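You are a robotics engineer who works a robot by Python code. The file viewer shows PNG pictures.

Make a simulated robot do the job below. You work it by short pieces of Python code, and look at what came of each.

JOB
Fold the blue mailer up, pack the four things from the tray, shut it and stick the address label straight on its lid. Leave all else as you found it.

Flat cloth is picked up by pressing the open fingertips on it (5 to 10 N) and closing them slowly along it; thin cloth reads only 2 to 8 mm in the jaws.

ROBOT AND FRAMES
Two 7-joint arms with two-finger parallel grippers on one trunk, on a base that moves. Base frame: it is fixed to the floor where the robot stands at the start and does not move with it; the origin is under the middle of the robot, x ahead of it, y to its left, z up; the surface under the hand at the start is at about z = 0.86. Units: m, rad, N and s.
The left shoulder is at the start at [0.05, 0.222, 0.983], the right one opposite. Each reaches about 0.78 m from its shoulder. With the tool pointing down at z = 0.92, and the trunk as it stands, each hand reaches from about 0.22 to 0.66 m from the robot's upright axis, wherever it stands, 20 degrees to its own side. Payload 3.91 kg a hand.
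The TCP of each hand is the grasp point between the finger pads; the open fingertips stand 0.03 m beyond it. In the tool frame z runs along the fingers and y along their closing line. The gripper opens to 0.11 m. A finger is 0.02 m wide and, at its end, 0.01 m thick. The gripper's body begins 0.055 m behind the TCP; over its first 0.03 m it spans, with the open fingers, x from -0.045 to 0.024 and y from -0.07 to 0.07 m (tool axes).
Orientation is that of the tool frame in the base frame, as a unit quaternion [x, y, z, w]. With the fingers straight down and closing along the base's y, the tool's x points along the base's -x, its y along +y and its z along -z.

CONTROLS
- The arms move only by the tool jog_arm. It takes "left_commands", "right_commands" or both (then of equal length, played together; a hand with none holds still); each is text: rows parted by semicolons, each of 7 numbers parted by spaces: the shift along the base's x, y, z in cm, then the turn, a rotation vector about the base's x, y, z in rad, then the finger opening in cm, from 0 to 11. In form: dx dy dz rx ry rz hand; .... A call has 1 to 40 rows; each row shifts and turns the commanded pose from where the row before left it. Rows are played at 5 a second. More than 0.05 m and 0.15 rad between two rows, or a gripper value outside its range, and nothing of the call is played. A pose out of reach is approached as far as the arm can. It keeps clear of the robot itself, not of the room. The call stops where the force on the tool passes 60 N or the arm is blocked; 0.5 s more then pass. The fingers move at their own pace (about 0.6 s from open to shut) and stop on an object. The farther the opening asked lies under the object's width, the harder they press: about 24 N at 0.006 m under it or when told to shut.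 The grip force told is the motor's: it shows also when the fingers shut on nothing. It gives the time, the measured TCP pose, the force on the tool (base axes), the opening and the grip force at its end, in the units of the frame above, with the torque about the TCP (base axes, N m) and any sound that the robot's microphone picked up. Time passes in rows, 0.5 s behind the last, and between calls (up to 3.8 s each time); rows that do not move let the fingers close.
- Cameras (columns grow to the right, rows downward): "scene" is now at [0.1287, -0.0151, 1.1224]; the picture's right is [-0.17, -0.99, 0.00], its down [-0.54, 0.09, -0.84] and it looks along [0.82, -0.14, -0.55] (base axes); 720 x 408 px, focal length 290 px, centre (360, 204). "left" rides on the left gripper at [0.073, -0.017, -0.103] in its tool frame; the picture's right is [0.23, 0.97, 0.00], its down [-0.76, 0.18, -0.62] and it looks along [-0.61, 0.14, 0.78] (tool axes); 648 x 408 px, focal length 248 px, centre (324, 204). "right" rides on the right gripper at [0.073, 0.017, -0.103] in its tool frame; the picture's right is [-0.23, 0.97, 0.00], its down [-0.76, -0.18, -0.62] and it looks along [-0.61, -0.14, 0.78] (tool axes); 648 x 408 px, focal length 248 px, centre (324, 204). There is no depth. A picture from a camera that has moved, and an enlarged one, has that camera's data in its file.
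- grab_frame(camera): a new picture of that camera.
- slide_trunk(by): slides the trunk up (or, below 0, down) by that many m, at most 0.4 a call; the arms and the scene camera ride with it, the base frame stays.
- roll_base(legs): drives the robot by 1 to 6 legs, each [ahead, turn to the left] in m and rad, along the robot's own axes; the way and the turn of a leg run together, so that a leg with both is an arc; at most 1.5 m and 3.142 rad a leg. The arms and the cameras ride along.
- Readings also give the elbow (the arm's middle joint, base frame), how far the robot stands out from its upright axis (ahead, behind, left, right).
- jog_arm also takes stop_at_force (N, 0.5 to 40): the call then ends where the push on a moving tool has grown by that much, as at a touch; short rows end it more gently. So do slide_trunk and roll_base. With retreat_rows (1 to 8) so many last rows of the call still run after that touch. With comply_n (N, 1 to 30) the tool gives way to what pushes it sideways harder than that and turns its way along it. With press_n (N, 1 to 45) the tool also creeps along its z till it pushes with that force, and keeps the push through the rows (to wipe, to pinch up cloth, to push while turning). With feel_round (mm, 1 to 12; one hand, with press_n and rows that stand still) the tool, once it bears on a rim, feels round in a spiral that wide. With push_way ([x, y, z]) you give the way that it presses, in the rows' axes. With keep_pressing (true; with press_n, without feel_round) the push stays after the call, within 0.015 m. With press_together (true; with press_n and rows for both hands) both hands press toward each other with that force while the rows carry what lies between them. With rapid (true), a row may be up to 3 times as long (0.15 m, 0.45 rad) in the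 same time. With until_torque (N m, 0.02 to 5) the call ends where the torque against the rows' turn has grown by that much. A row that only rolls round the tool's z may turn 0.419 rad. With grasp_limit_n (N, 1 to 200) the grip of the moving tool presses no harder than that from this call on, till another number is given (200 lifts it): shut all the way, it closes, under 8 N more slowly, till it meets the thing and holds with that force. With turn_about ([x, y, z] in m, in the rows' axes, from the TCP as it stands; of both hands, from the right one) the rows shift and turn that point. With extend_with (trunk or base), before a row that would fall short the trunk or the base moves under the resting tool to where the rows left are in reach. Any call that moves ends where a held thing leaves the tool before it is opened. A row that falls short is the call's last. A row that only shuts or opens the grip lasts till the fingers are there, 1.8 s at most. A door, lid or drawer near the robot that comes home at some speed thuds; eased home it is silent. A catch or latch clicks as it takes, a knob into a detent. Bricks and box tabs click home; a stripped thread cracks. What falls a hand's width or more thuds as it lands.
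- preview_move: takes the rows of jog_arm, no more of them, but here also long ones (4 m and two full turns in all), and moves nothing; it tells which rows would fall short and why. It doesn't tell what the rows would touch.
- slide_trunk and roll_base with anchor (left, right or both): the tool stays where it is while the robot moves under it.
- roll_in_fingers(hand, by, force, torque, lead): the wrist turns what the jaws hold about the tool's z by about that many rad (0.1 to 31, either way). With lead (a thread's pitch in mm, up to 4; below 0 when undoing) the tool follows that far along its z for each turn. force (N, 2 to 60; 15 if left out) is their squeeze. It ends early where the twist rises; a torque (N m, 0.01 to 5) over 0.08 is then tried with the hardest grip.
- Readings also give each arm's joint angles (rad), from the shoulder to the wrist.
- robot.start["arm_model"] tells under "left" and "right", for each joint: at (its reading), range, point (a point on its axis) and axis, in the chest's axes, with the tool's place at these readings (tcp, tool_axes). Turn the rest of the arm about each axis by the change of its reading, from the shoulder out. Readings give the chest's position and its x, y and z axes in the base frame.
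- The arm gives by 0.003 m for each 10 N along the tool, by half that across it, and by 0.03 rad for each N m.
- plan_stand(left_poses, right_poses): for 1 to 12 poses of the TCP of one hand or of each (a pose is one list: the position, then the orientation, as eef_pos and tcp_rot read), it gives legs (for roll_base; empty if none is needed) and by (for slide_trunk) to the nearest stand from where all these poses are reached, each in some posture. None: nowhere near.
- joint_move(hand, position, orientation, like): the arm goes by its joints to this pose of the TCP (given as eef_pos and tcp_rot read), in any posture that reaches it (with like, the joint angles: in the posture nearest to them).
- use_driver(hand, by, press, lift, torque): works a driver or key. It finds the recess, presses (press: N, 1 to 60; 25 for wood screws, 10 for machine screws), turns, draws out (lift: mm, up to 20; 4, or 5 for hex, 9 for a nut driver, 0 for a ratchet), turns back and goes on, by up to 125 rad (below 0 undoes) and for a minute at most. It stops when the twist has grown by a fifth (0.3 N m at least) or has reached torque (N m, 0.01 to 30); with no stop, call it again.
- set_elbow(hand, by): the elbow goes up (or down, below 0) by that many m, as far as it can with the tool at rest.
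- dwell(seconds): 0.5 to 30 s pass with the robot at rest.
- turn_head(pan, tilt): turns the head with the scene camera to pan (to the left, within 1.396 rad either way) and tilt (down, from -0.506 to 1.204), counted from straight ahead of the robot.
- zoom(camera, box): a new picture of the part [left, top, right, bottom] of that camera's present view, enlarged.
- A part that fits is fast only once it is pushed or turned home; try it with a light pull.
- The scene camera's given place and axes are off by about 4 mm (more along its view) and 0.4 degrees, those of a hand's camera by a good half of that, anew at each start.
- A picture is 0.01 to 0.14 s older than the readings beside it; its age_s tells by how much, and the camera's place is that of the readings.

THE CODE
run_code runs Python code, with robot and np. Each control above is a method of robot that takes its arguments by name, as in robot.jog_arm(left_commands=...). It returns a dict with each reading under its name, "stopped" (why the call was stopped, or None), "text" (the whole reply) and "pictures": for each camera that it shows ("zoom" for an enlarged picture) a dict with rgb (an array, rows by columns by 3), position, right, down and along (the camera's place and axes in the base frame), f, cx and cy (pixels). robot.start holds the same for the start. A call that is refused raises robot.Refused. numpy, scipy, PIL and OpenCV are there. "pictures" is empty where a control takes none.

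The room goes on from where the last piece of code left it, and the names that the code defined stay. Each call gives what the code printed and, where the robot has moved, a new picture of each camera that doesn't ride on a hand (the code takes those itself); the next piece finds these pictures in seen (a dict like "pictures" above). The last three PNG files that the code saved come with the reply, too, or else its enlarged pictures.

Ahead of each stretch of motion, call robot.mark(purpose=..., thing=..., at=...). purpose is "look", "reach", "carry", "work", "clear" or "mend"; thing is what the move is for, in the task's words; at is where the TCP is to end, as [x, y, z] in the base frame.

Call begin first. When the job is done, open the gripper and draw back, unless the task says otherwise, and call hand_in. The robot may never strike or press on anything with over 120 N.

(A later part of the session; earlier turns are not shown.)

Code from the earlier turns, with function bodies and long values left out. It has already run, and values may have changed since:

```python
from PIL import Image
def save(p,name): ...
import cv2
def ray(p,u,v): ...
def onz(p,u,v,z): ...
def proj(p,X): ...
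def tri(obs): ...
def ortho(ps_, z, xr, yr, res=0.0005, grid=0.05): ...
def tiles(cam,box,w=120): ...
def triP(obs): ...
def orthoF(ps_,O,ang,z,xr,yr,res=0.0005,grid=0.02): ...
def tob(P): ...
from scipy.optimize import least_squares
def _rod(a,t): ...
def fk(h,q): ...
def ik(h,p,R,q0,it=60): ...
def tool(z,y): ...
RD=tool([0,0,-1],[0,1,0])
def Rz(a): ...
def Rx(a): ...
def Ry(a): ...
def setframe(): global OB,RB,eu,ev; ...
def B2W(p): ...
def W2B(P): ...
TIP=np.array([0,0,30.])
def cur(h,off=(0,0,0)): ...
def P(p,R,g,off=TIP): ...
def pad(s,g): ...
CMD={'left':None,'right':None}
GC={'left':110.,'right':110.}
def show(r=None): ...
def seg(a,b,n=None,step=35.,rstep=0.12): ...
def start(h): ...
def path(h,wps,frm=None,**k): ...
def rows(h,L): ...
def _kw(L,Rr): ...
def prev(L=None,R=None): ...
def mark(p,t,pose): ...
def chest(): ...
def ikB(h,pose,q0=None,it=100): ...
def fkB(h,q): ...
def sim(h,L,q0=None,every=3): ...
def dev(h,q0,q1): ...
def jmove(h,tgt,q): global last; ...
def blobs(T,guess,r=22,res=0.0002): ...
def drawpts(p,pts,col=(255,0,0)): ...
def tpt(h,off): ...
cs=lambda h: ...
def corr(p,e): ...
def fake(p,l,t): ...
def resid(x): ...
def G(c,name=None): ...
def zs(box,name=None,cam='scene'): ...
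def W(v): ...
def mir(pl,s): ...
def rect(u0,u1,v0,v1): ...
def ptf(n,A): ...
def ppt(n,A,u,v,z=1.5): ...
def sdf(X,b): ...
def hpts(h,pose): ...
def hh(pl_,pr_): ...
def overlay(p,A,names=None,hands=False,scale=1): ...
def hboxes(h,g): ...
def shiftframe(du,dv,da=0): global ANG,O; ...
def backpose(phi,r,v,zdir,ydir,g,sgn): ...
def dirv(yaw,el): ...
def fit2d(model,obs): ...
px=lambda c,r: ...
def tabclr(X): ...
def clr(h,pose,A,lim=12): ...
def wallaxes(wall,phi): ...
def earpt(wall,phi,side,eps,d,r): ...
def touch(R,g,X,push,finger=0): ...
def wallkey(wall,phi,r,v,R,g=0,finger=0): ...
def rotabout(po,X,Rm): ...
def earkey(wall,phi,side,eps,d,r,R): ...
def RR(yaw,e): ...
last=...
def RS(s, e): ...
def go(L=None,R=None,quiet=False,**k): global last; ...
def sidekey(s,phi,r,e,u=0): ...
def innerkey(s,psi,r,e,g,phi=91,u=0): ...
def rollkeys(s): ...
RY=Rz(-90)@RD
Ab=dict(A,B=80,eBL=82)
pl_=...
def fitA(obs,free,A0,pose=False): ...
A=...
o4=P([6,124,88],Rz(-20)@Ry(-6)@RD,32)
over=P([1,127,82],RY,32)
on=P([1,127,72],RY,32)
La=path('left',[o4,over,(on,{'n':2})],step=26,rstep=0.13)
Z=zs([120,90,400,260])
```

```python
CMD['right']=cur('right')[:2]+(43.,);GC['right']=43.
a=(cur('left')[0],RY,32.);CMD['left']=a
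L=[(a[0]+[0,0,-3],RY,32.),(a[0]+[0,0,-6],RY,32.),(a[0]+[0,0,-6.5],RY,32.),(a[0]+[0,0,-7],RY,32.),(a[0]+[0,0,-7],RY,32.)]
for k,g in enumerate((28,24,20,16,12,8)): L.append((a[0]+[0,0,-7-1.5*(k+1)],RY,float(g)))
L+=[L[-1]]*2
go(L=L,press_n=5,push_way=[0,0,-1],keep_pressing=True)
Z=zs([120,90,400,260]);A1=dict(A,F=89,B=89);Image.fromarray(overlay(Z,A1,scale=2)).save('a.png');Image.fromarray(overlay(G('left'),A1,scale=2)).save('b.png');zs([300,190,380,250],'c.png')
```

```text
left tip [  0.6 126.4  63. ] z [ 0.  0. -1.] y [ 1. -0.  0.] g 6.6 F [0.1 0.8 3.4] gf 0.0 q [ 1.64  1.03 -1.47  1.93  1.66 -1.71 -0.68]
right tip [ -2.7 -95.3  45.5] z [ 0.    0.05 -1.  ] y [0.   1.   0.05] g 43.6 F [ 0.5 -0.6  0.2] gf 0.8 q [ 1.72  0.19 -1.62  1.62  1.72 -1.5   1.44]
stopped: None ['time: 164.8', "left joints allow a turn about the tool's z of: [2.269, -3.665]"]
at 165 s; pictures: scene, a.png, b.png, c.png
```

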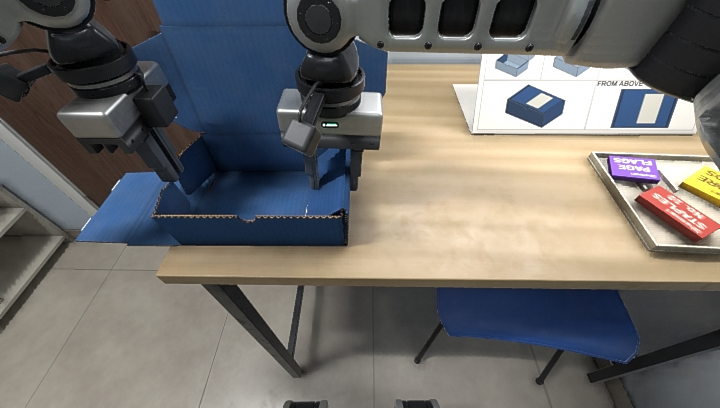

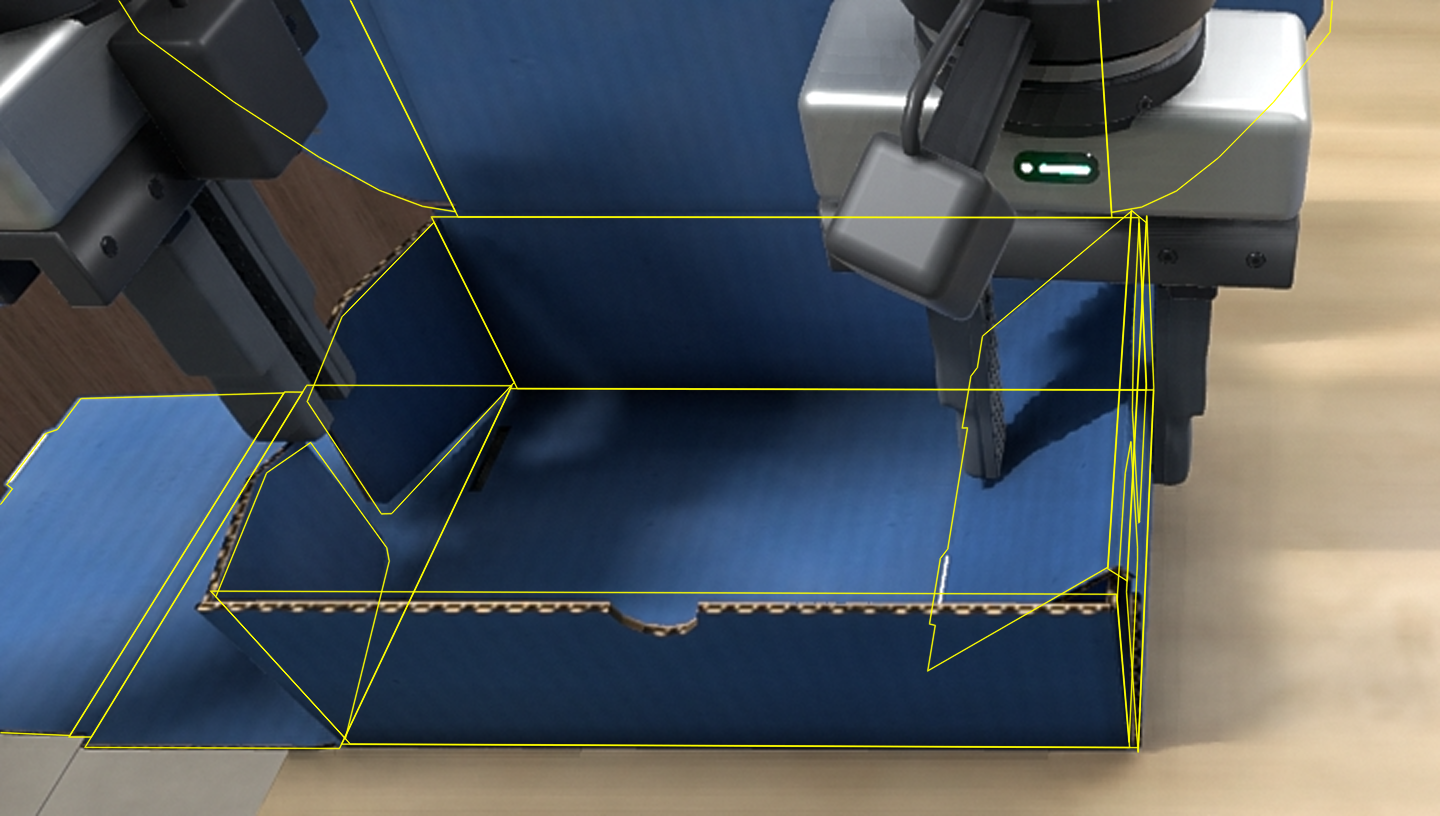

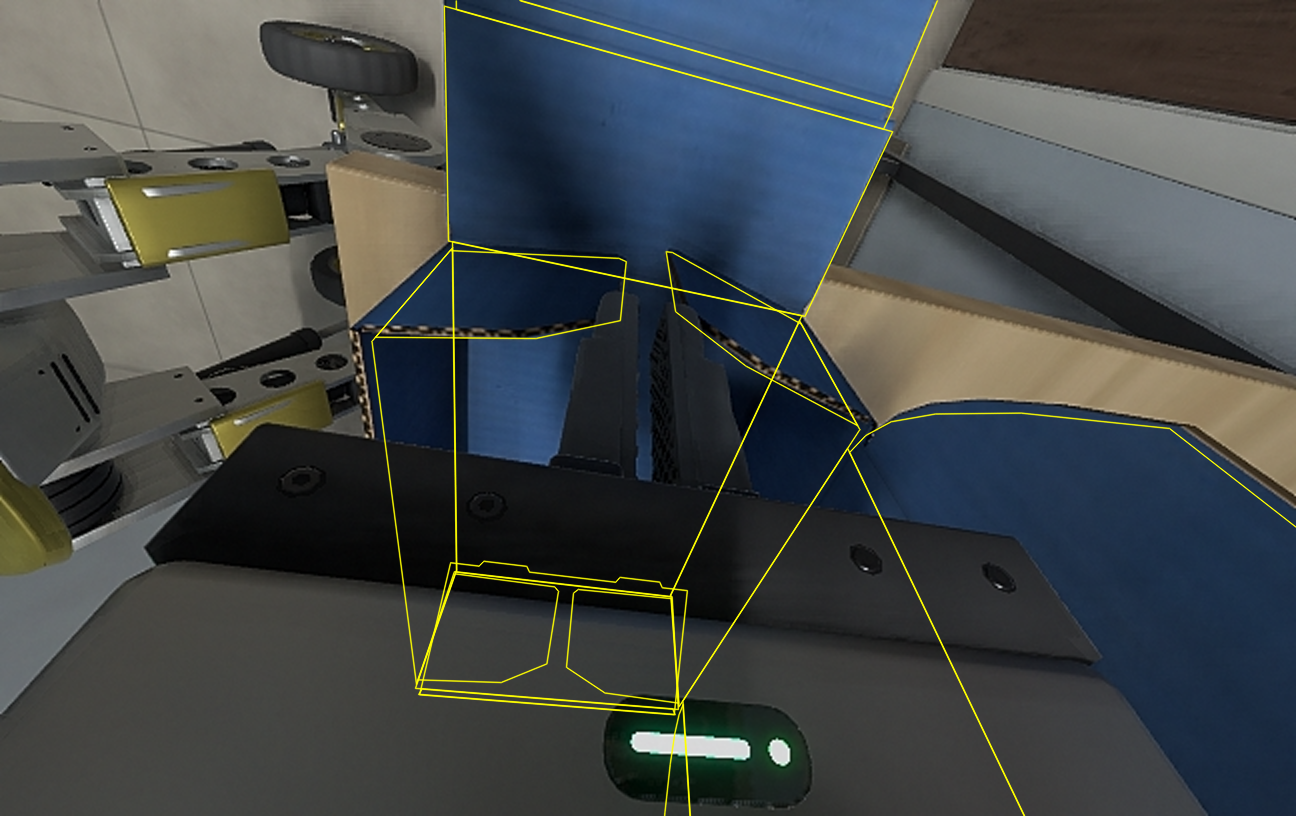

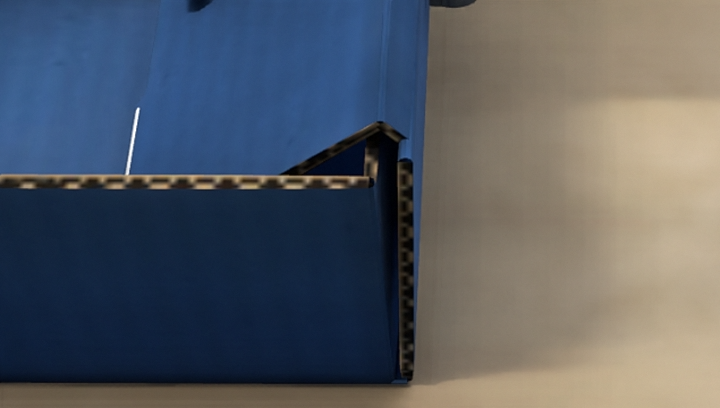

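```python
a=start('left')
go(L=[(a[0]+[0,0,-1],RY,2.)]*2+[(a[0]+[0,0,-2],RY,2.)]*4,press_n=8,push_way=[0,0,-1],keep_pressing=True)
def strad(s,wi,z,wo=117.3,u=0):return P([u,s*(wi+wo)/2,z],RD,wo-wi)
Kq=[strad(-1,78,38.5),strad(-1,83,33),strad(-1,88,28.5),strad(-1,93,25.5),strad(-1,98,23.5)]
mark('work','roll the right inner wall down',Kq[-1])
go(R=[Kq[0],Kq[0]]+Kq[1:]+[Kq[-1]]*2)
Z=zs([120,90,400,260]);save(Z,'a.png');G('right','b.png');zs([300,190,380,250],'c.png')
```

```text
left tip [ -0.6 125.5  45. ] z [ 0. -0. -1.] y [ 1. -0.  0.] g 0.0 F [-0.7  0.6  0.7] gf 18.6 q [ 1.6   1.04 -1.48  1.94  1.63 -1.67 -0.68]
right tip [ -2.6 -95.   45.7] z [ 0.    0.05 -1.  ] y [0.   1.   0.05] g 42.1 F [-0.1 -0.8  2. ] gf 1.4 q [ 1.72  0.19 -1.62  1.62  1.72 -1.5   1.44]
stopped: None ['time: 166.4', "left joints allow a turn about the tool's z of: [2.269, -3.665]"]
right off by [0.6 1.2 3.4]
left tip [  0.9 126.3  37.2] z [ 0.01  0.   -1.  ] y [1.   0.   0.01] g 0.0 F [0.9 2.2 6.3] gf 18.8 q [ 1.58  1.04 -1.49  1.94  1.6  -1.65 -0.68]
right tip [ 1.000e-01 -1.048e+02  3.380e+01] z [ 0.    0.02 -1.  ] y [-0.01  1.    0.02] g 22.3 F [-2.4  4.9 18.2] gf 14.5 q [ 1.7   0.2  -1.64  1.62  1.7  -1.5   1.42]
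stopped: None ['time: 168.2', "right joints allow a turn about the tool's z of: [1.571, -4.363]"]
at 169 s; pictures: scene, a.png, b.png, c.png
```

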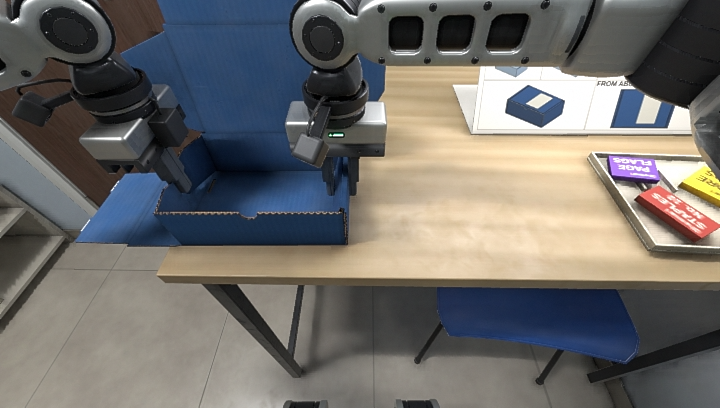

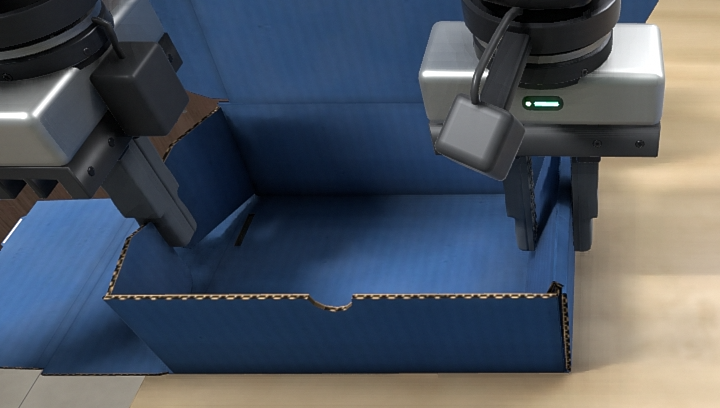

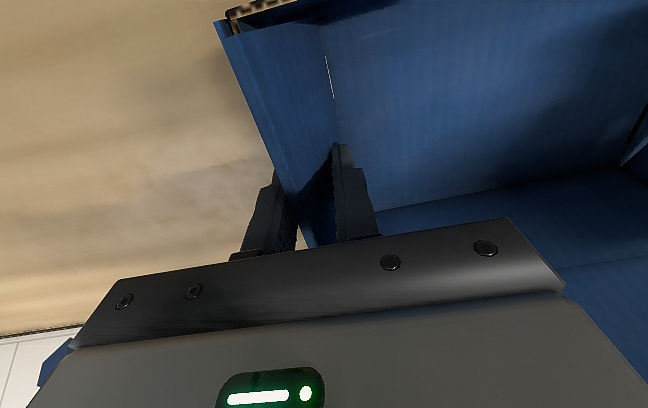

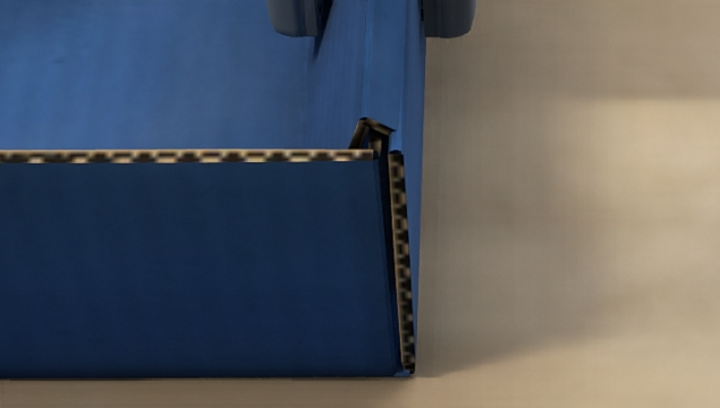

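```python
A1=dict(A,F=90,B=88,oR=90,sR=62,iR=104)
pl_=G('left');Image.fromarray(overlay(pl_,A1,names=['base','oL','iL'],scale=2)).save('a.png')
Z=zs([130,115,270,255]);Image.fromarray(overlay(Z,A1,names=['base','F','B'],scale=2)).save('b.png')
pr_=G('right');im=np.array(pr_['rgb']).astype(float);pr_['rgb']=(255*(im/255)**0.65).astype(np.uint8);Image.fromarray(overlay(pr_,A1,names=['base','iR'],scale=2)).save('c.png')
```

```text
at 170 s; pictures: a.png, b.png, c.png
```

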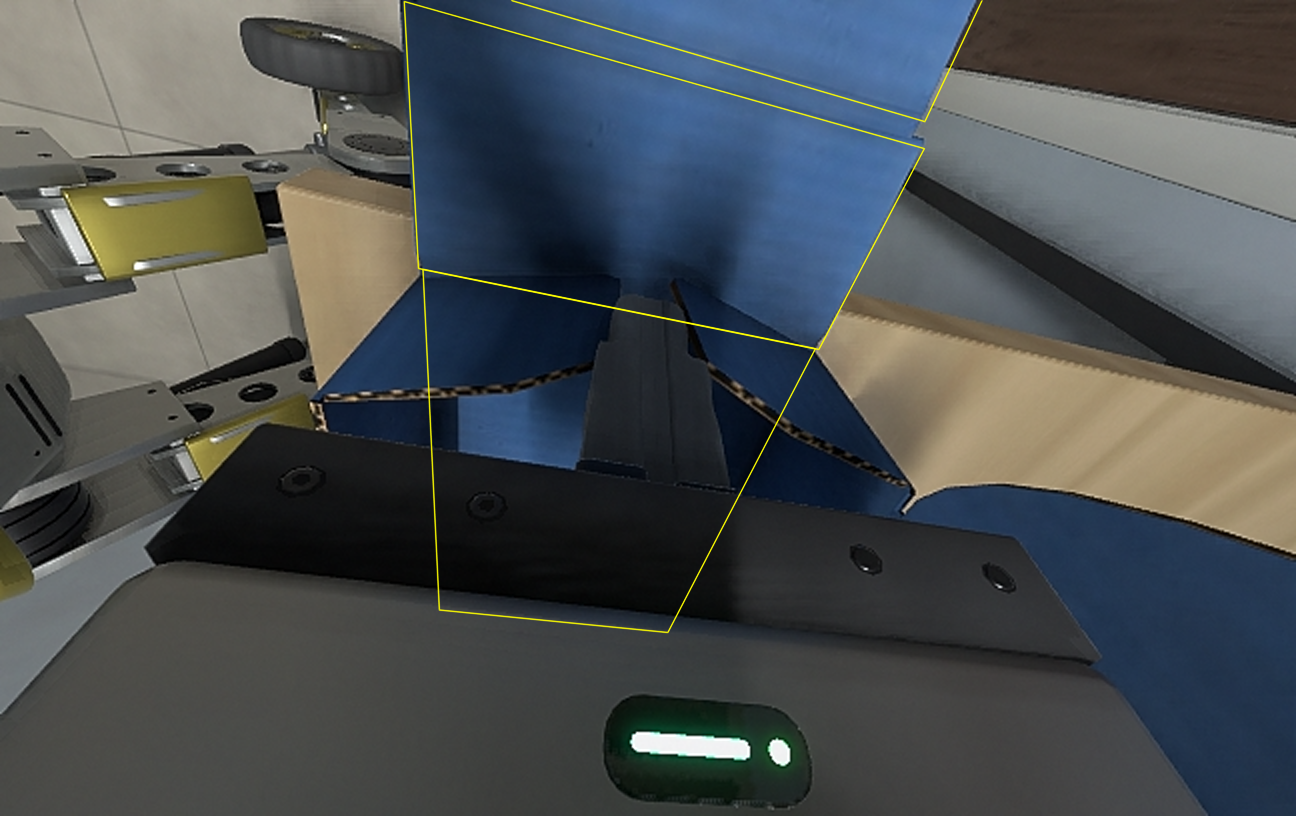

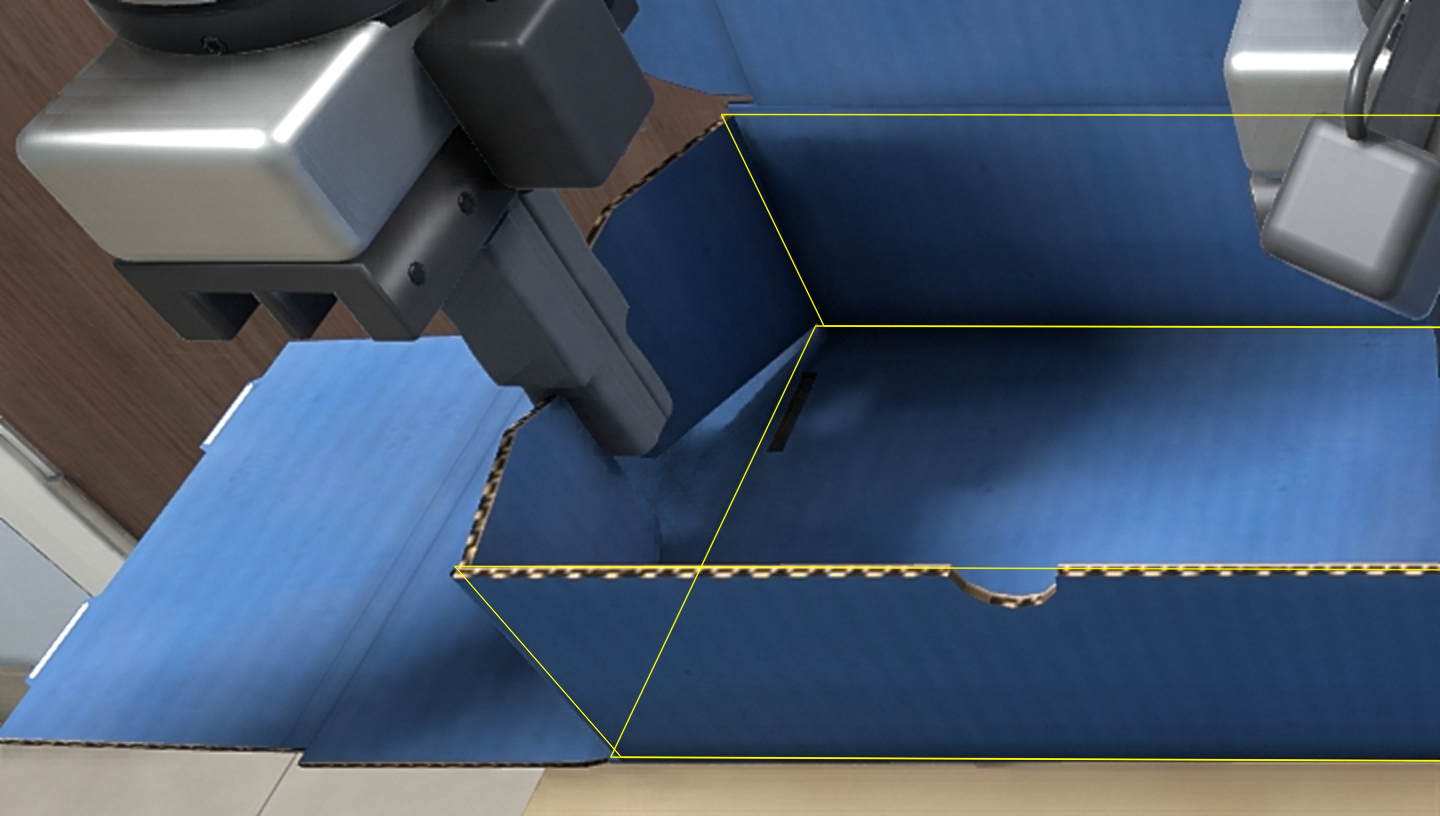

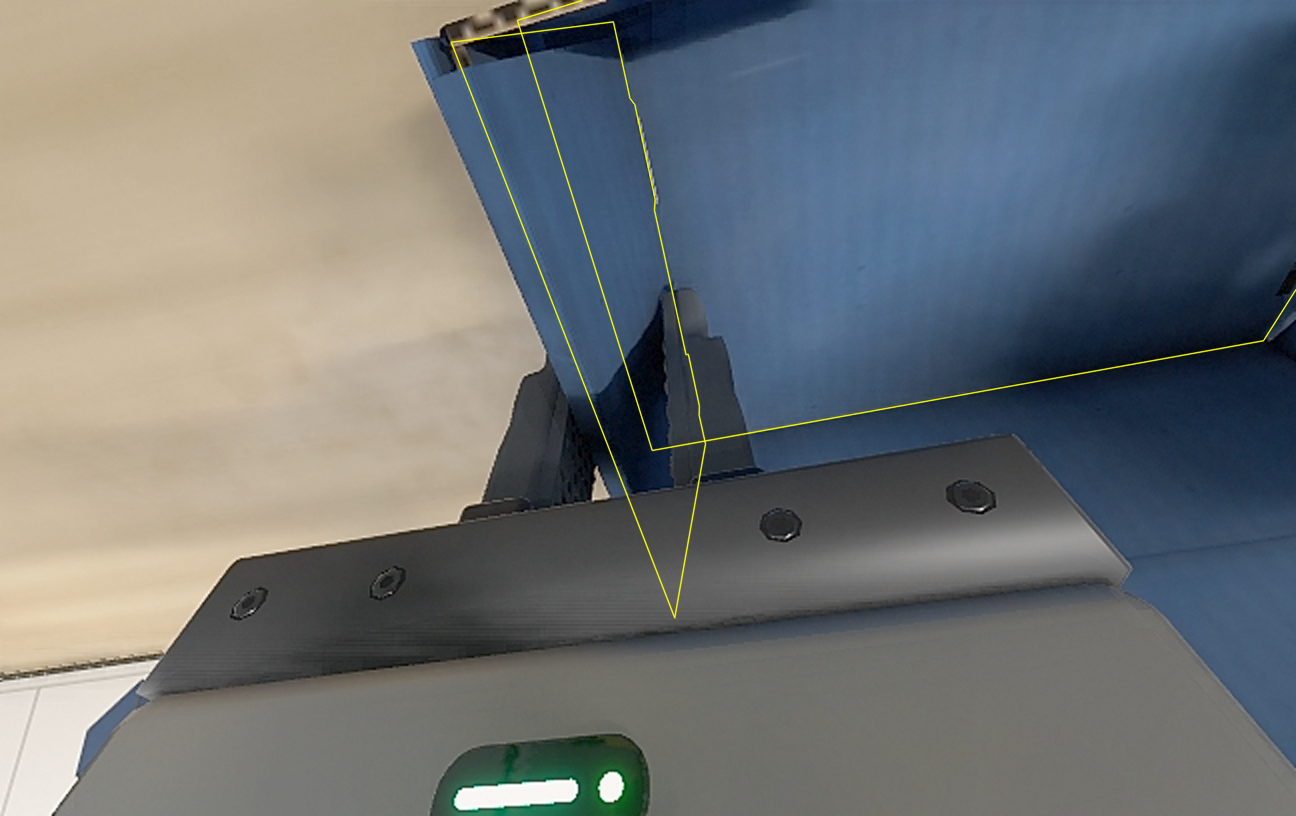

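```python
a=start('right');print(a[0])
z0=33.5
Kq=[strad(-1,96,z0-1),strad(-1,101,z0),strad(-1,105,z0,117),strad(-1,109,z0,116),P([0,-112,z0],RD,0),P([0,-112,z0],RD,0),P([0,-112,z0],RD,0)]
mark('work','press the right inner wall out against the ears',Kq[-1])
go(R=Kq,grasp_limit_n=16)
zs([300,190,380,250],'a.png');pr_=G('right');im=np.array(pr_['rgb']).astype(float);pr_['rgb']=(255*(im/255)**0.65).astype(np.uint8);save(pr_,'b.png')
```

```text
[   0.64841553 -106.43610906   56.89392406]
right off by [ 0.3 -3.6 -4.4]
left tip [  0.6 126.3  32.7] z [ 0.01  0.   -1.  ] y [1.   0.   0.01] g 0.0 F [1.5 2.6 7.4] gf 18.8 q [ 1.57  1.04 -1.49  1.95  1.6  -1.64 -0.68]
right tip [   0.3 -116.    29.1] z [-0.   -0.01 -1.  ] y [-0.    1.   -0.01] g 8.7 F [-1.  -2.1  0.7] gf 15.9 q [ 1.7   0.21 -1.65  1.63  1.7  -1.52  1.43]
stopped: None ['time: 171.4', "right joints allow a turn about the tool's z of: [1.571, -4.363]"]
at 171 s; pictures: scene, a.png, b.png
```

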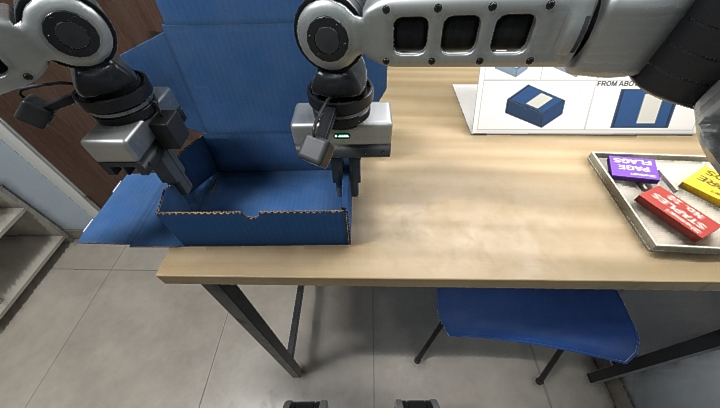

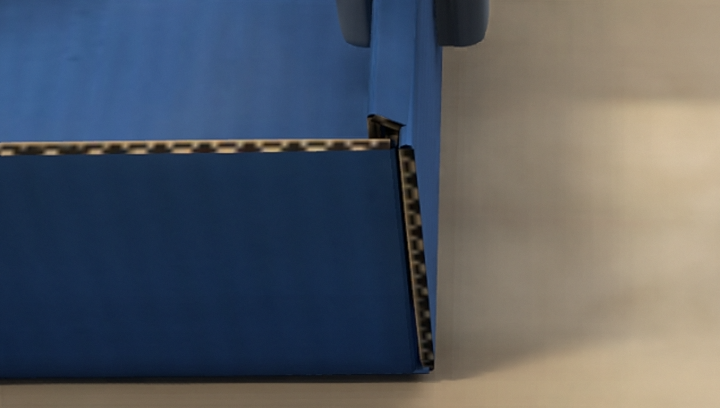

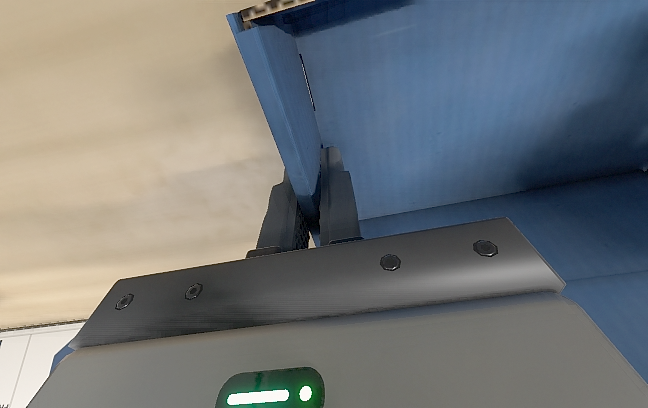

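```python
a=start('right');a=(a[0],RD,0.)
L=[a,a]+[(a[0]+[0,0,-d],RD,0.) for d in(3,6,9,12)];L+=[L[-1]]*2
mark('work','press the right inner wall down into its slots',L[-1])
go(R=L,grasp_limit_n=10)
zs([300,190,380,250],'a.png');pr_=G('right');im=np.array(pr_['rgb']).astype(float);pr_['rgb']=(255*(im/255)**0.65).astype(np.uint8);save(pr_,'b.png')
```

```text
right off by [0.3 0.6 3. ]
left tip [ -0.2 127.   30.7] z [ 0.01 -0.   -1.  ] y [ 1.   -0.    0.01] g 0.0 F [1.7 2.1 5.1] gf 18.6 q [ 1.57  1.04 -1.49  1.94  1.6  -1.64 -0.69]
right tip [   0.4 -116.5   27.1] z [-0.   -0.01 -1.  ] y [-0.    1.   -0.01] g 8.7 F [-0.8 -5.5 18.4] gf 15.9 q [ 1.69  0.21 -1.65  1.63  1.69 -1.52  1.43]
stopped: None ['time: 173.1', "right joints allow a turn about the tool's z of: [1.571, -4.363]"]
at 173 s; pictures: scene, a.png, b.png
```

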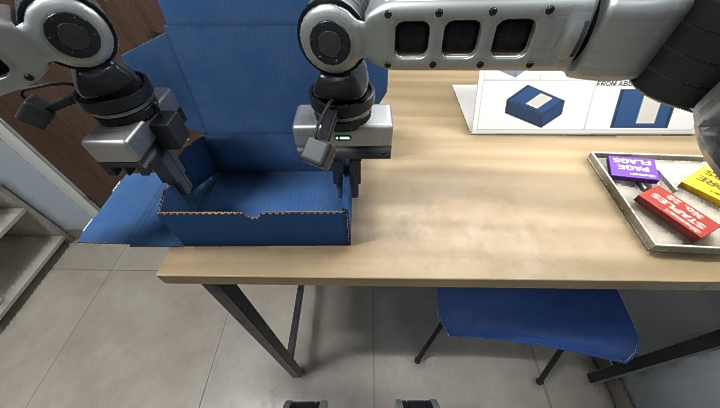

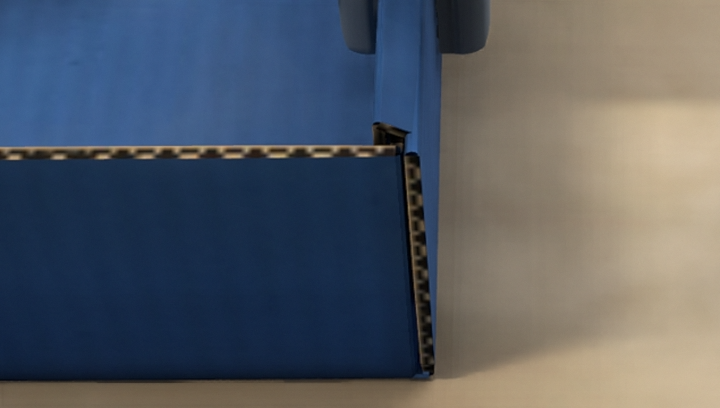

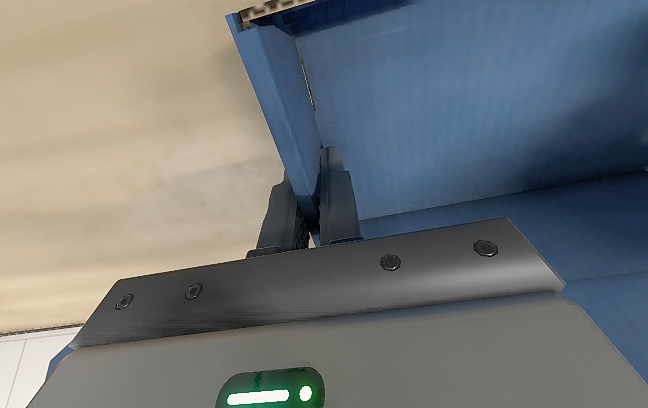

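```python
def bright(p,g=0.6):
    q=dict(p);q['rgb']=(255*(np.array(p['rgb']).astype(float)/255)**g).astype(np.uint8);return q
Zr=bright(zs([260,30,380,130],cam='right'));Image.fromarray(cv2.resize(Zr['rgb'],None,fx=2,fy=2,interpolation=cv2.INTER_CUBIC)).save('a.png')
print(last['text'])
Z=zs([140,130,400,260]);ps_=Z;pr_=G('right')
Image.fromarray(overlay(Z,dict(A,F=90,B=89,oR=90,sR=75,iR=105),scale=2)).save('b.png')
```

```text
time: 173.1
left_eef_pos: [0.6604, 0.3584, 0.9204]
left_tcp_rot: [0.787, 0.616, 0.002, 0.003]
left_ft_force: [2.1, 1.6, 5.1]
left_mean force: [1.79, 1.22, 5.3]
left_still pressing with: 8
left_wrist_torque: [0.04, -0.04, 0.02]
left_gripper_width: 0.0
left_finger_force: 18.6
left_joint angles: [1.571, 1.045, -1.491, 1.944, 1.595, -1.642, -0.686]
left_elbow: [0.5201, 0.6094, 1.0881]
right_eef_pos: [0.6028, 0.122, 0.9168]
right_tcp_rot: [0.12, 0.993, -0.003, -0.001]
right_ft_force: [-2.1, -5.1, 18.4]
right_mean force: [-1.79, -4.65, 18.37]
right_wrist_torque: [0.0, 0.19, 0.13]
right_gripper_width: 0.0087
right_finger_force: 15.9
right_joint angles: [1.691, 0.211, -1.651, 1.63, 1.686, -1.515, 1.426]
right_elbow: [0.4782, -0.1353, 1.1235]
right joints allow a turn about the tool's z of: [1.571, -4.363]
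trunk travel left (down, up): [-0.329, 0.153]
robot x, y, heading: [0.2024, 0.1999, -0.223]
stands out: [0.467, 0.293, 0.533, 0.319]
chest position: [0.2014, 0.1999, 1.0871]
chest axes: [[0.9745, -0.2246, 0.0015], [0.2246, 0.9745, 0.0006], [-0.0016, -0.0003, 1.0]]
head pan, tilt: [-0.002, 0.869]
at 173 s; pictures: a.png, b.png
```

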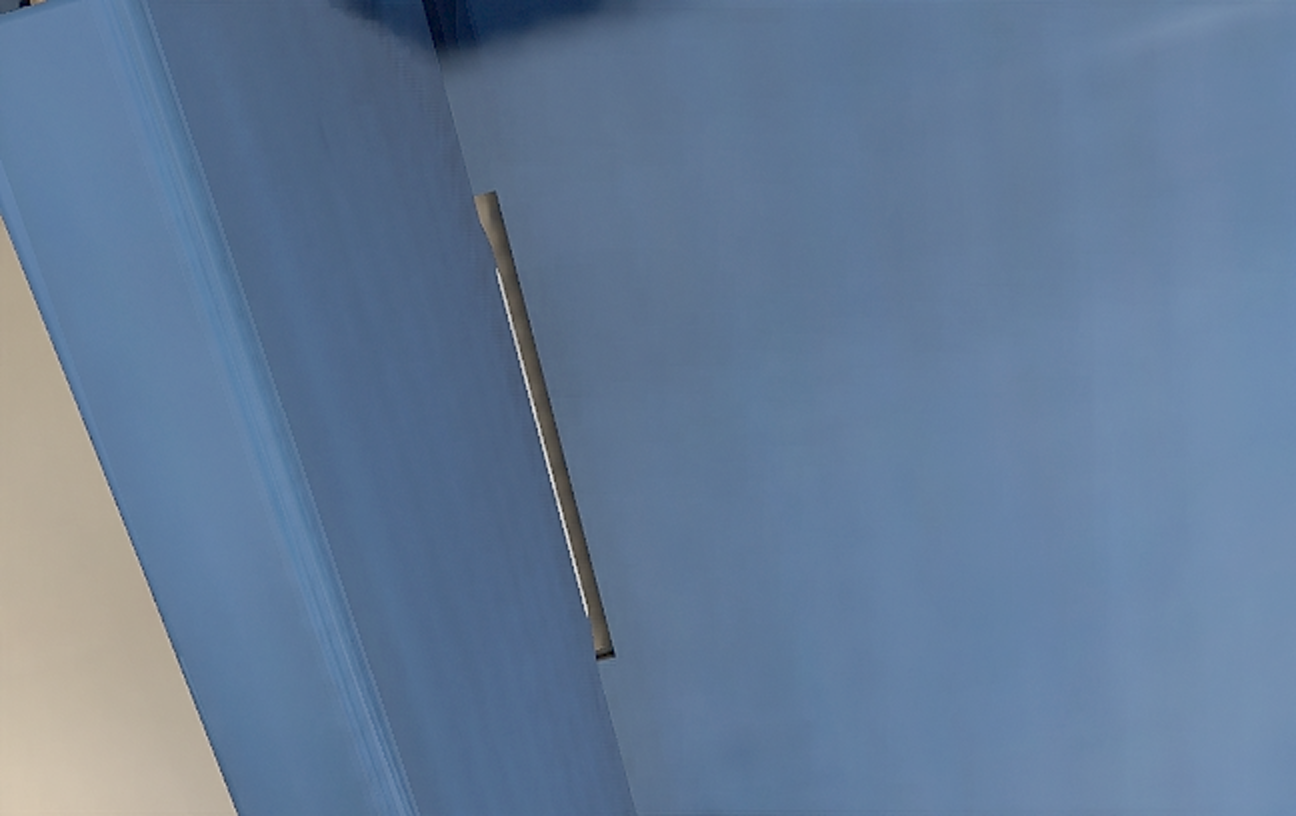

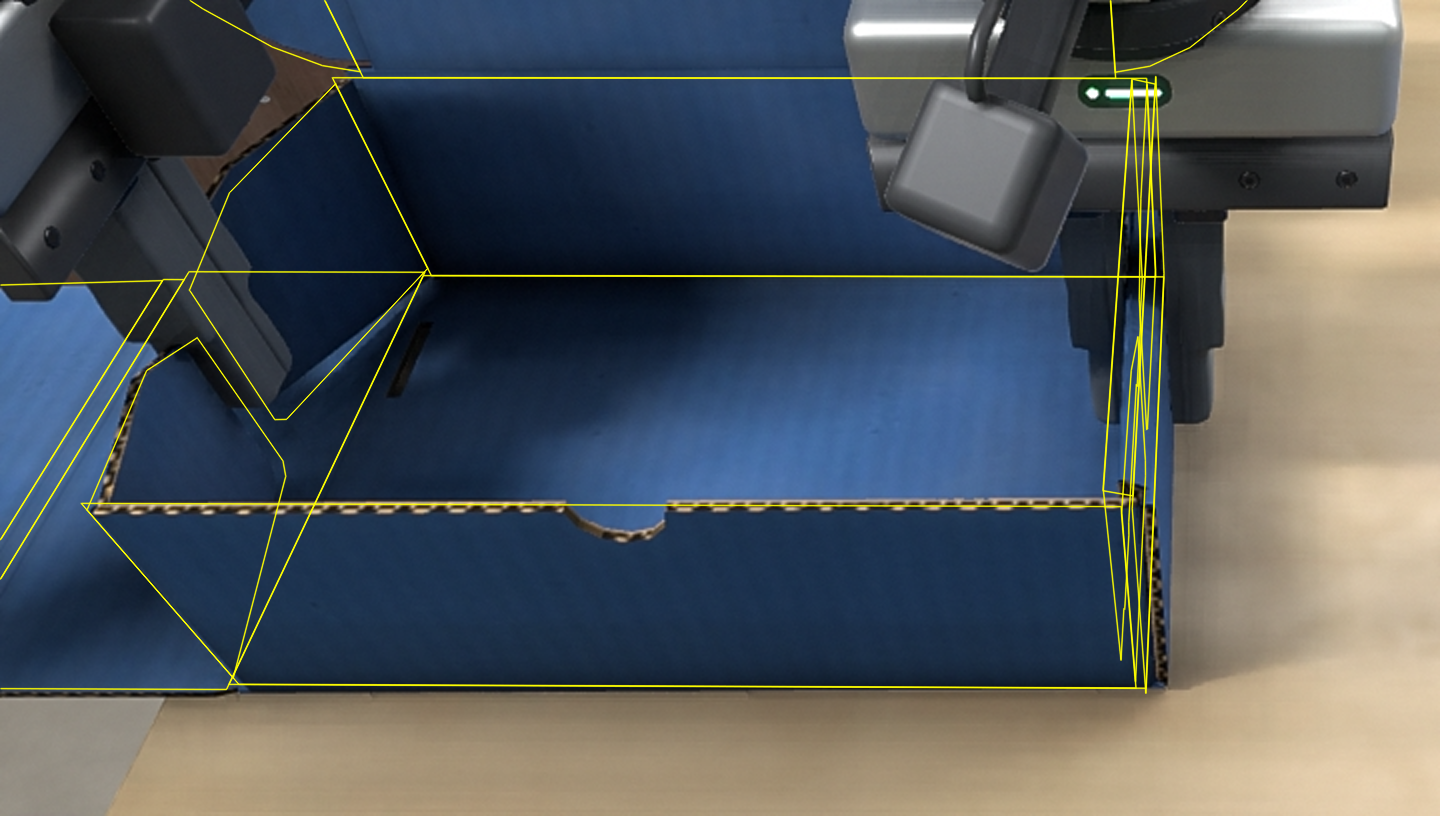

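```python
a=start('right');a=(a[0],RD,6.8)
L=[a,a]+[(a[0]+[0,0,-d],RD,6.8) for d in(3,6)];L+=[L[-1]]*2
go(R=L,grasp_limit_n=200)
zs([300,190,380,250],'a.png');save(bright(zs([260,30,380,130],cam='right')),'b.png')
```

```text
left tip [-1.00e-01  1.27e+02  3.00e+01] z [ 0.  0. -1.] y [ 1. -0.  0.] g 0.0 F [1.5 1.8 2.2] gf 19.1 q [ 1.57  1.04 -1.49  1.94  1.6  -1.64 -0.68]
right tip [   0.5 -116.5   18.1] z [ 0. -0. -1.] y [-0.  1. -0.] g 9.0 F [-0.9 -5.6 14. ] gf 9.1 q [ 1.68  0.22 -1.66  1.64  1.66 -1.5   1.43]
stopped: None ['time: 175.6', "right joints allow a turn about the tool's z of: [1.571, -4.363]"]
at 176 s; pictures: scene, a.png, b.png
```

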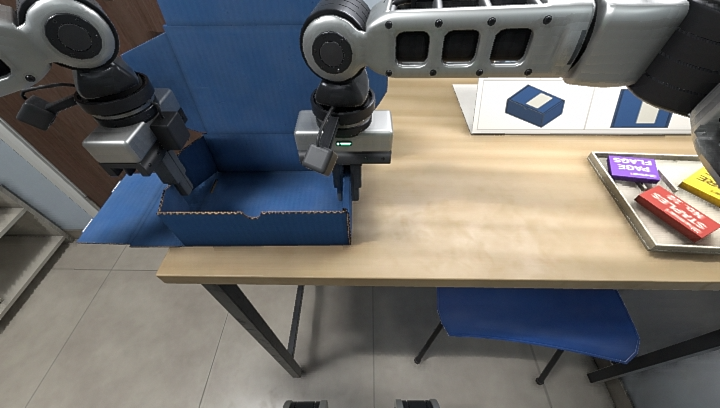

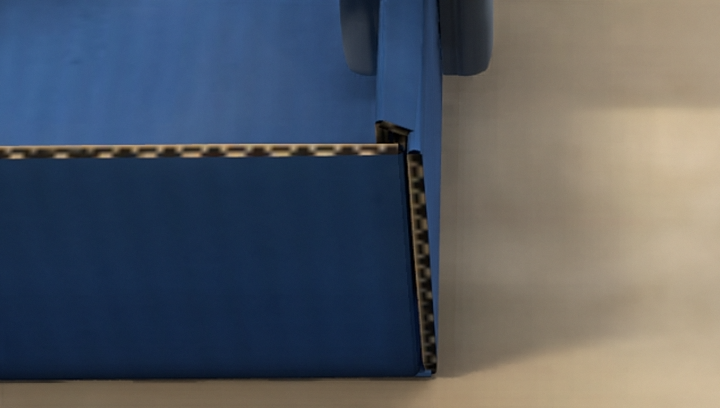

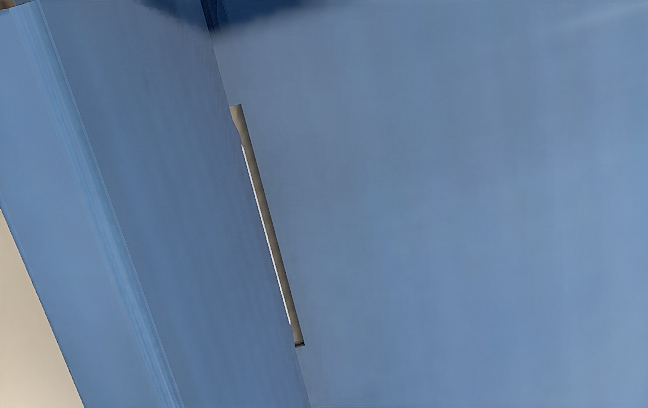

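```python
p,Rm,g=cur('right',TIP);CMD['right']=(cur('right')[0]+[0,1.0,-6],RD,6.8)
gq=10.8;vv=p[1]
k0=P([0,vv,19],RD,gq);k1=P([24,vv,21],Ry(-30)@RD,gq)
L=[k0]+seg(k0,k1,6)
A1=dict(A,F=90,B=89,oR=90,sR=70,iR=110)
print([x for x in clr('right',P([24,-112,16],Ry(-30)@RD,gq),A1,lim=14) if x[0]!='f'],hh(cur('left'),k1))
if prev(R=L):
    mark('work','press the right inner wall down into its slots',P([24,vv,14],Ry(-30)@RD,gq))
    go(R=L)
    a=start('right');go(R=[(a[0]+[0,0,-d],a[1],gq) for d in (2,4,6,7,8,9,10,10,10,10)],press_n=24,push_way=[0,0,-1])
    zs([300,190,380,250],'a.png');save(bright(G('right')),'b.png')
```

```text
['body/eFR 6', 'body/oR 1', 'body/sR 0', 'body/iR -1'] (141, 'xbox', 'body')
preview(7): every row is in reach
left tip [1.000e-01 1.267e+02 2.950e+01] z [ 0. -0. -1.] y [ 1. -0.  0.] g 0.0 F [0.5 0.5 0.2] gf 19.2 q [ 1.57  1.04 -1.49  1.94  1.6  -1.65 -0.68]
right tip [  24.  -115.5   20.8] z [ 0.5   0.   -0.87] y [0. 1. 0.] g 12.4 F [-1.  -2.   1.9] gf 4.2 q [ 1.78  0.21 -1.8   1.96  1.17 -1.43  1.83]
stopped: None ['time: 177.3', "right joints allow a turn about the tool's z of: [1.571, -4.887]"]
left tip [ -0.5 126.9  29.6] z [ 0. -0. -1.] y [ 1. -0.  0.] g 0.0 F [ 0.5 -1.1  0.5] gf 18.6 q [ 1.57  1.04 -1.49  1.95  1.6  -1.65 -0.68]
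right tip [  21.9 -114.7   14.8] z [ 0.48  0.01 -0.88] y [-0.    1.    0.01] g 12.1 F [-1.1 -0.8  5.1] gf 3.2 q [ 1.76  0.21 -1.8   1.95  1.18 -1.42  1.82]
stopped: stopped in row 10 (right hand): the held thing left the tool; the commanded pose is now the measured one ['time: 180.2', "right joints allow a turn about the tool's z of: [1.571, -4.887]", 'stopped in row 10 (right hand): the held thing left the tool; the commanded pose is now the measured one']
at 180 s; pictures: scene, a.png, b.png
```

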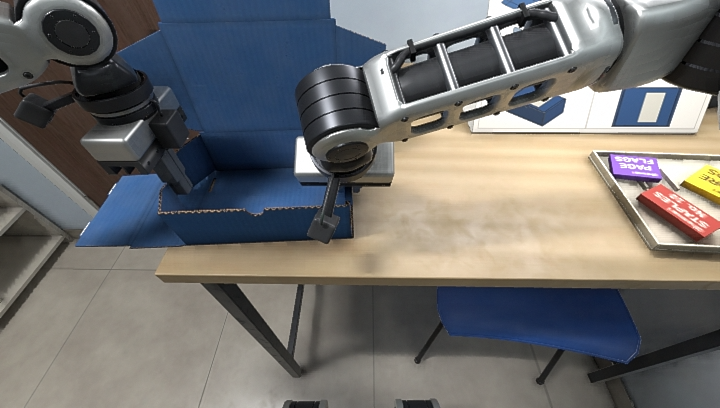

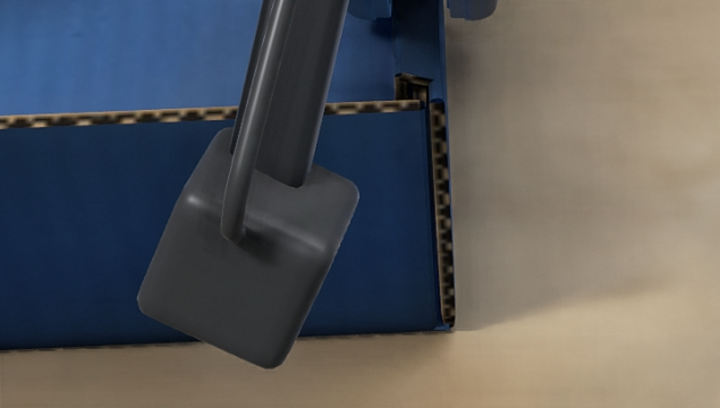

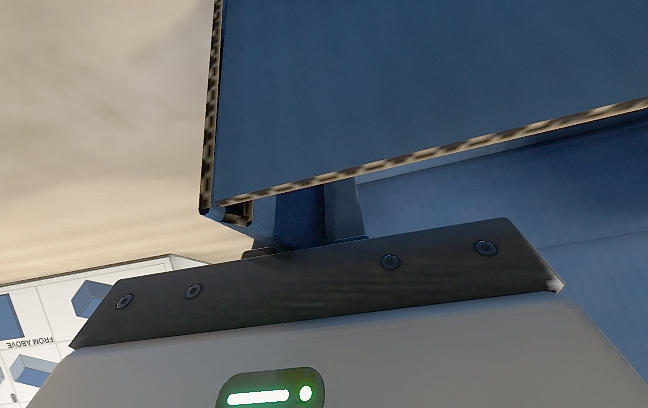

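```python
p,Rm,g=cur('right');CMD['right']=(p,Rm,10.8)
Rn=Rz(2.5)@Ry(-29)@RD
a=(p+[0,0,1.5],Rn,6.0)
go(R=[a]*3)
a=start('right');go(R=[(a[0]+[0,0,-d],a[1],6.0) for d in (3,6,8,10,11,11,11,11,11,11)],press_n=30,push_way=[0,0,-1],keep_pressing=True)
zs([300,190,380,250],'a.png');save(bright(G('right')),'b.png');save(bright(zs([160,150,300,250],cam='right')),'c.png')
```

```text
left tip [-1.000e-01  1.267e+02  2.970e+01] z [ 0.  0. -1.] y [ 1. -0.  0.] g 0.0 F [0.  0.3 0.7] gf 19.1 q [ 1.57  1.04 -1.49  1.94  1.6  -1.65 -0.68]
right tip [  22.2 -114.6   15. ] z [ 0.48  0.02 -0.88] y [-0.04  1.   -0.  ] g 9.1 F [-1.1 -1.1  2.5] gf 13.5 q [ 1.76  0.22 -1.81  1.95  1.17 -1.41  1.78]
stopped: None ['time: 181.1', "right joints allow a turn about the tool's z of: [1.745, -4.887]"]
left tip [ -0.4 126.2  31.2] z [ 0.  0. -1.] y [ 1. -0.  0.] g 0.0 F [ 0.1 -0.1  1.2] gf 18.8 q [ 1.57  1.04 -1.49  1.95  1.6  -1.65 -0.68]
right tip [  22.6 -113.4   13.1] z [ 0.49  0.02 -0.87] y [-0.04  1.   -0.  ] g 9.1 F [-0.  -4.9 29.7] gf 13.9 q [ 1.75  0.22 -1.8   1.95  1.16 -1.41  1.78]
stopped: None ['time: 183.3', "right joints allow a turn about the tool's z of: [1.745, -4.887]"]
at 183 s; pictures: scene, a.png, b.png, c.png
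```

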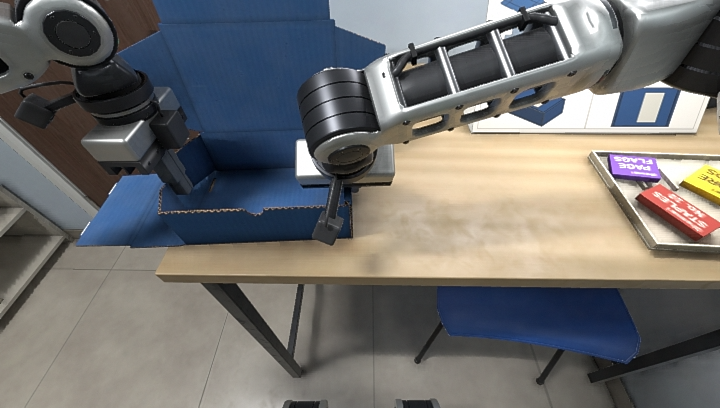

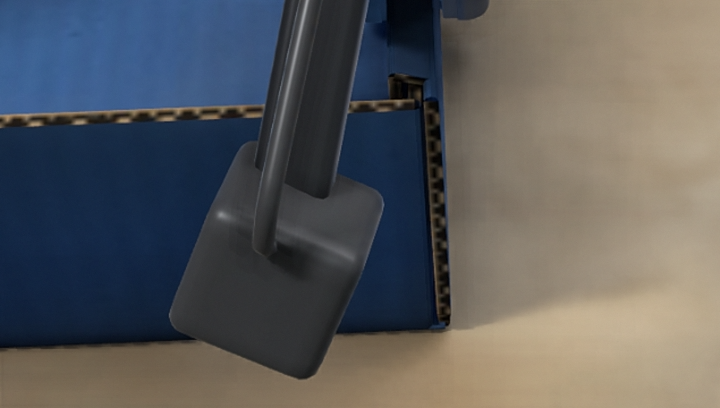

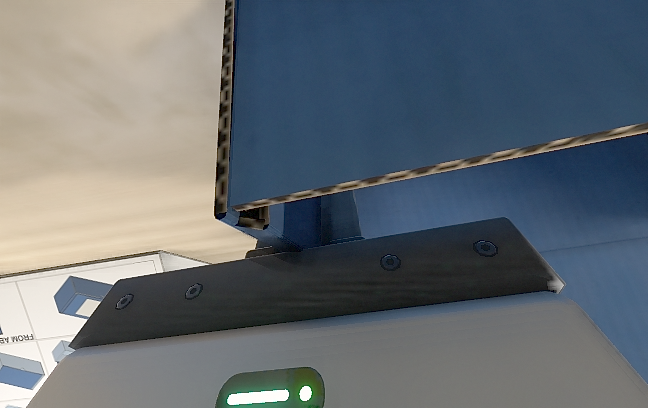

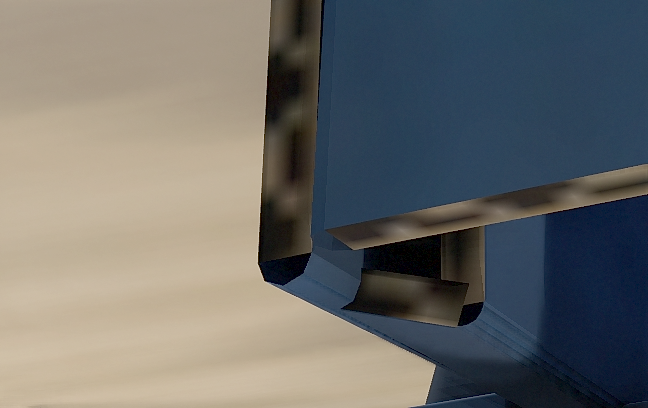

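```python
print(last['text']);print([k for k in last.keys()])
save(bright(G('left')),'a.png');save(bright(zs([255,150,375,230]),0.5),'b.png')
```

```text
time: 183.3
left_eef_pos: [0.6601, 0.3576, 0.9209]
left_tcp_rot: [0.788, 0.615, 0.002, 0.001]
left_ft_force: [0.1, -0.1, 1.2]
left_mean force: [0.57, 0.26, 1.06]
left_still pressing with: 8
left_wrist_torque: [-0.01, 0.03, 0.0]
left_gripper_width: 0.0
left_finger_force: 18.8
left_joint angles: [1.573, 1.042, -1.489, 1.946, 1.602, -1.648, -0.684]
left_elbow: [0.5211, 0.61, 1.0855]
right_eef_pos: [0.6108, 0.1224, 0.899]
right_tcp_rot: [0.096, 0.963, -0.026, 0.25]
right_ft_force: [-1.2, -4.7, 29.7]
right_mean force: [-0.65, -4.63, 30.2]
right_still pressing with: 30
right_wrist_torque: [0.13, 0.68, 0.12]
right_gripper_width: 0.0091
right_finger_force: 13.9
right_joint angles: [1.751, 0.216, -1.805, 1.95, 1.157, -1.41, 1.777]
right_elbow: [0.4772, -0.1389, 1.1341]
right joints allow a turn about the tool's z of: [1.745, -4.887]
trunk travel left (down, up): [-0.326, 0.156]
robot x, y, heading: [0.2024, 0.2, -0.223]
stands out: [0.466, 0.293, 0.532, 0.326]
chest position: [0.2023, 0.1995, 1.0846]
chest axes: [[0.9745, -0.2245, 0.002], [0.2245, 0.9745, 0.0005], [-0.002, -0.0001, 1.0]]
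head pan, tilt: [-0.002, 0.869]
['stopped', 'text', 'time', 'left_eef_pos', 'left_tcp_rot', 'left_ft_force', 'left_mean force', 'left_still pressing with', 'left_wrist_torque', 'left_gripper_width', 'left_finger_force', 'left_joint angles', 'left_elbow', 'right_eef_pos', 'right_tcp_rot', 'right_ft_force', 'right_mean force', 'right_still pressing with', 'right_wrist_torque', 'right_gripper_width', 'right_finger_force', 'right_joint angles', 'right_elbow', "right joints allow a turn about the tool's z of", 'trunk travel left (down, up)', 'robot x, y, heading', 'stands out', 'chest position', 'chest axes', 'head pan, tilt', 'pictures']
at 183 s; pictures: a.png, b.png
```

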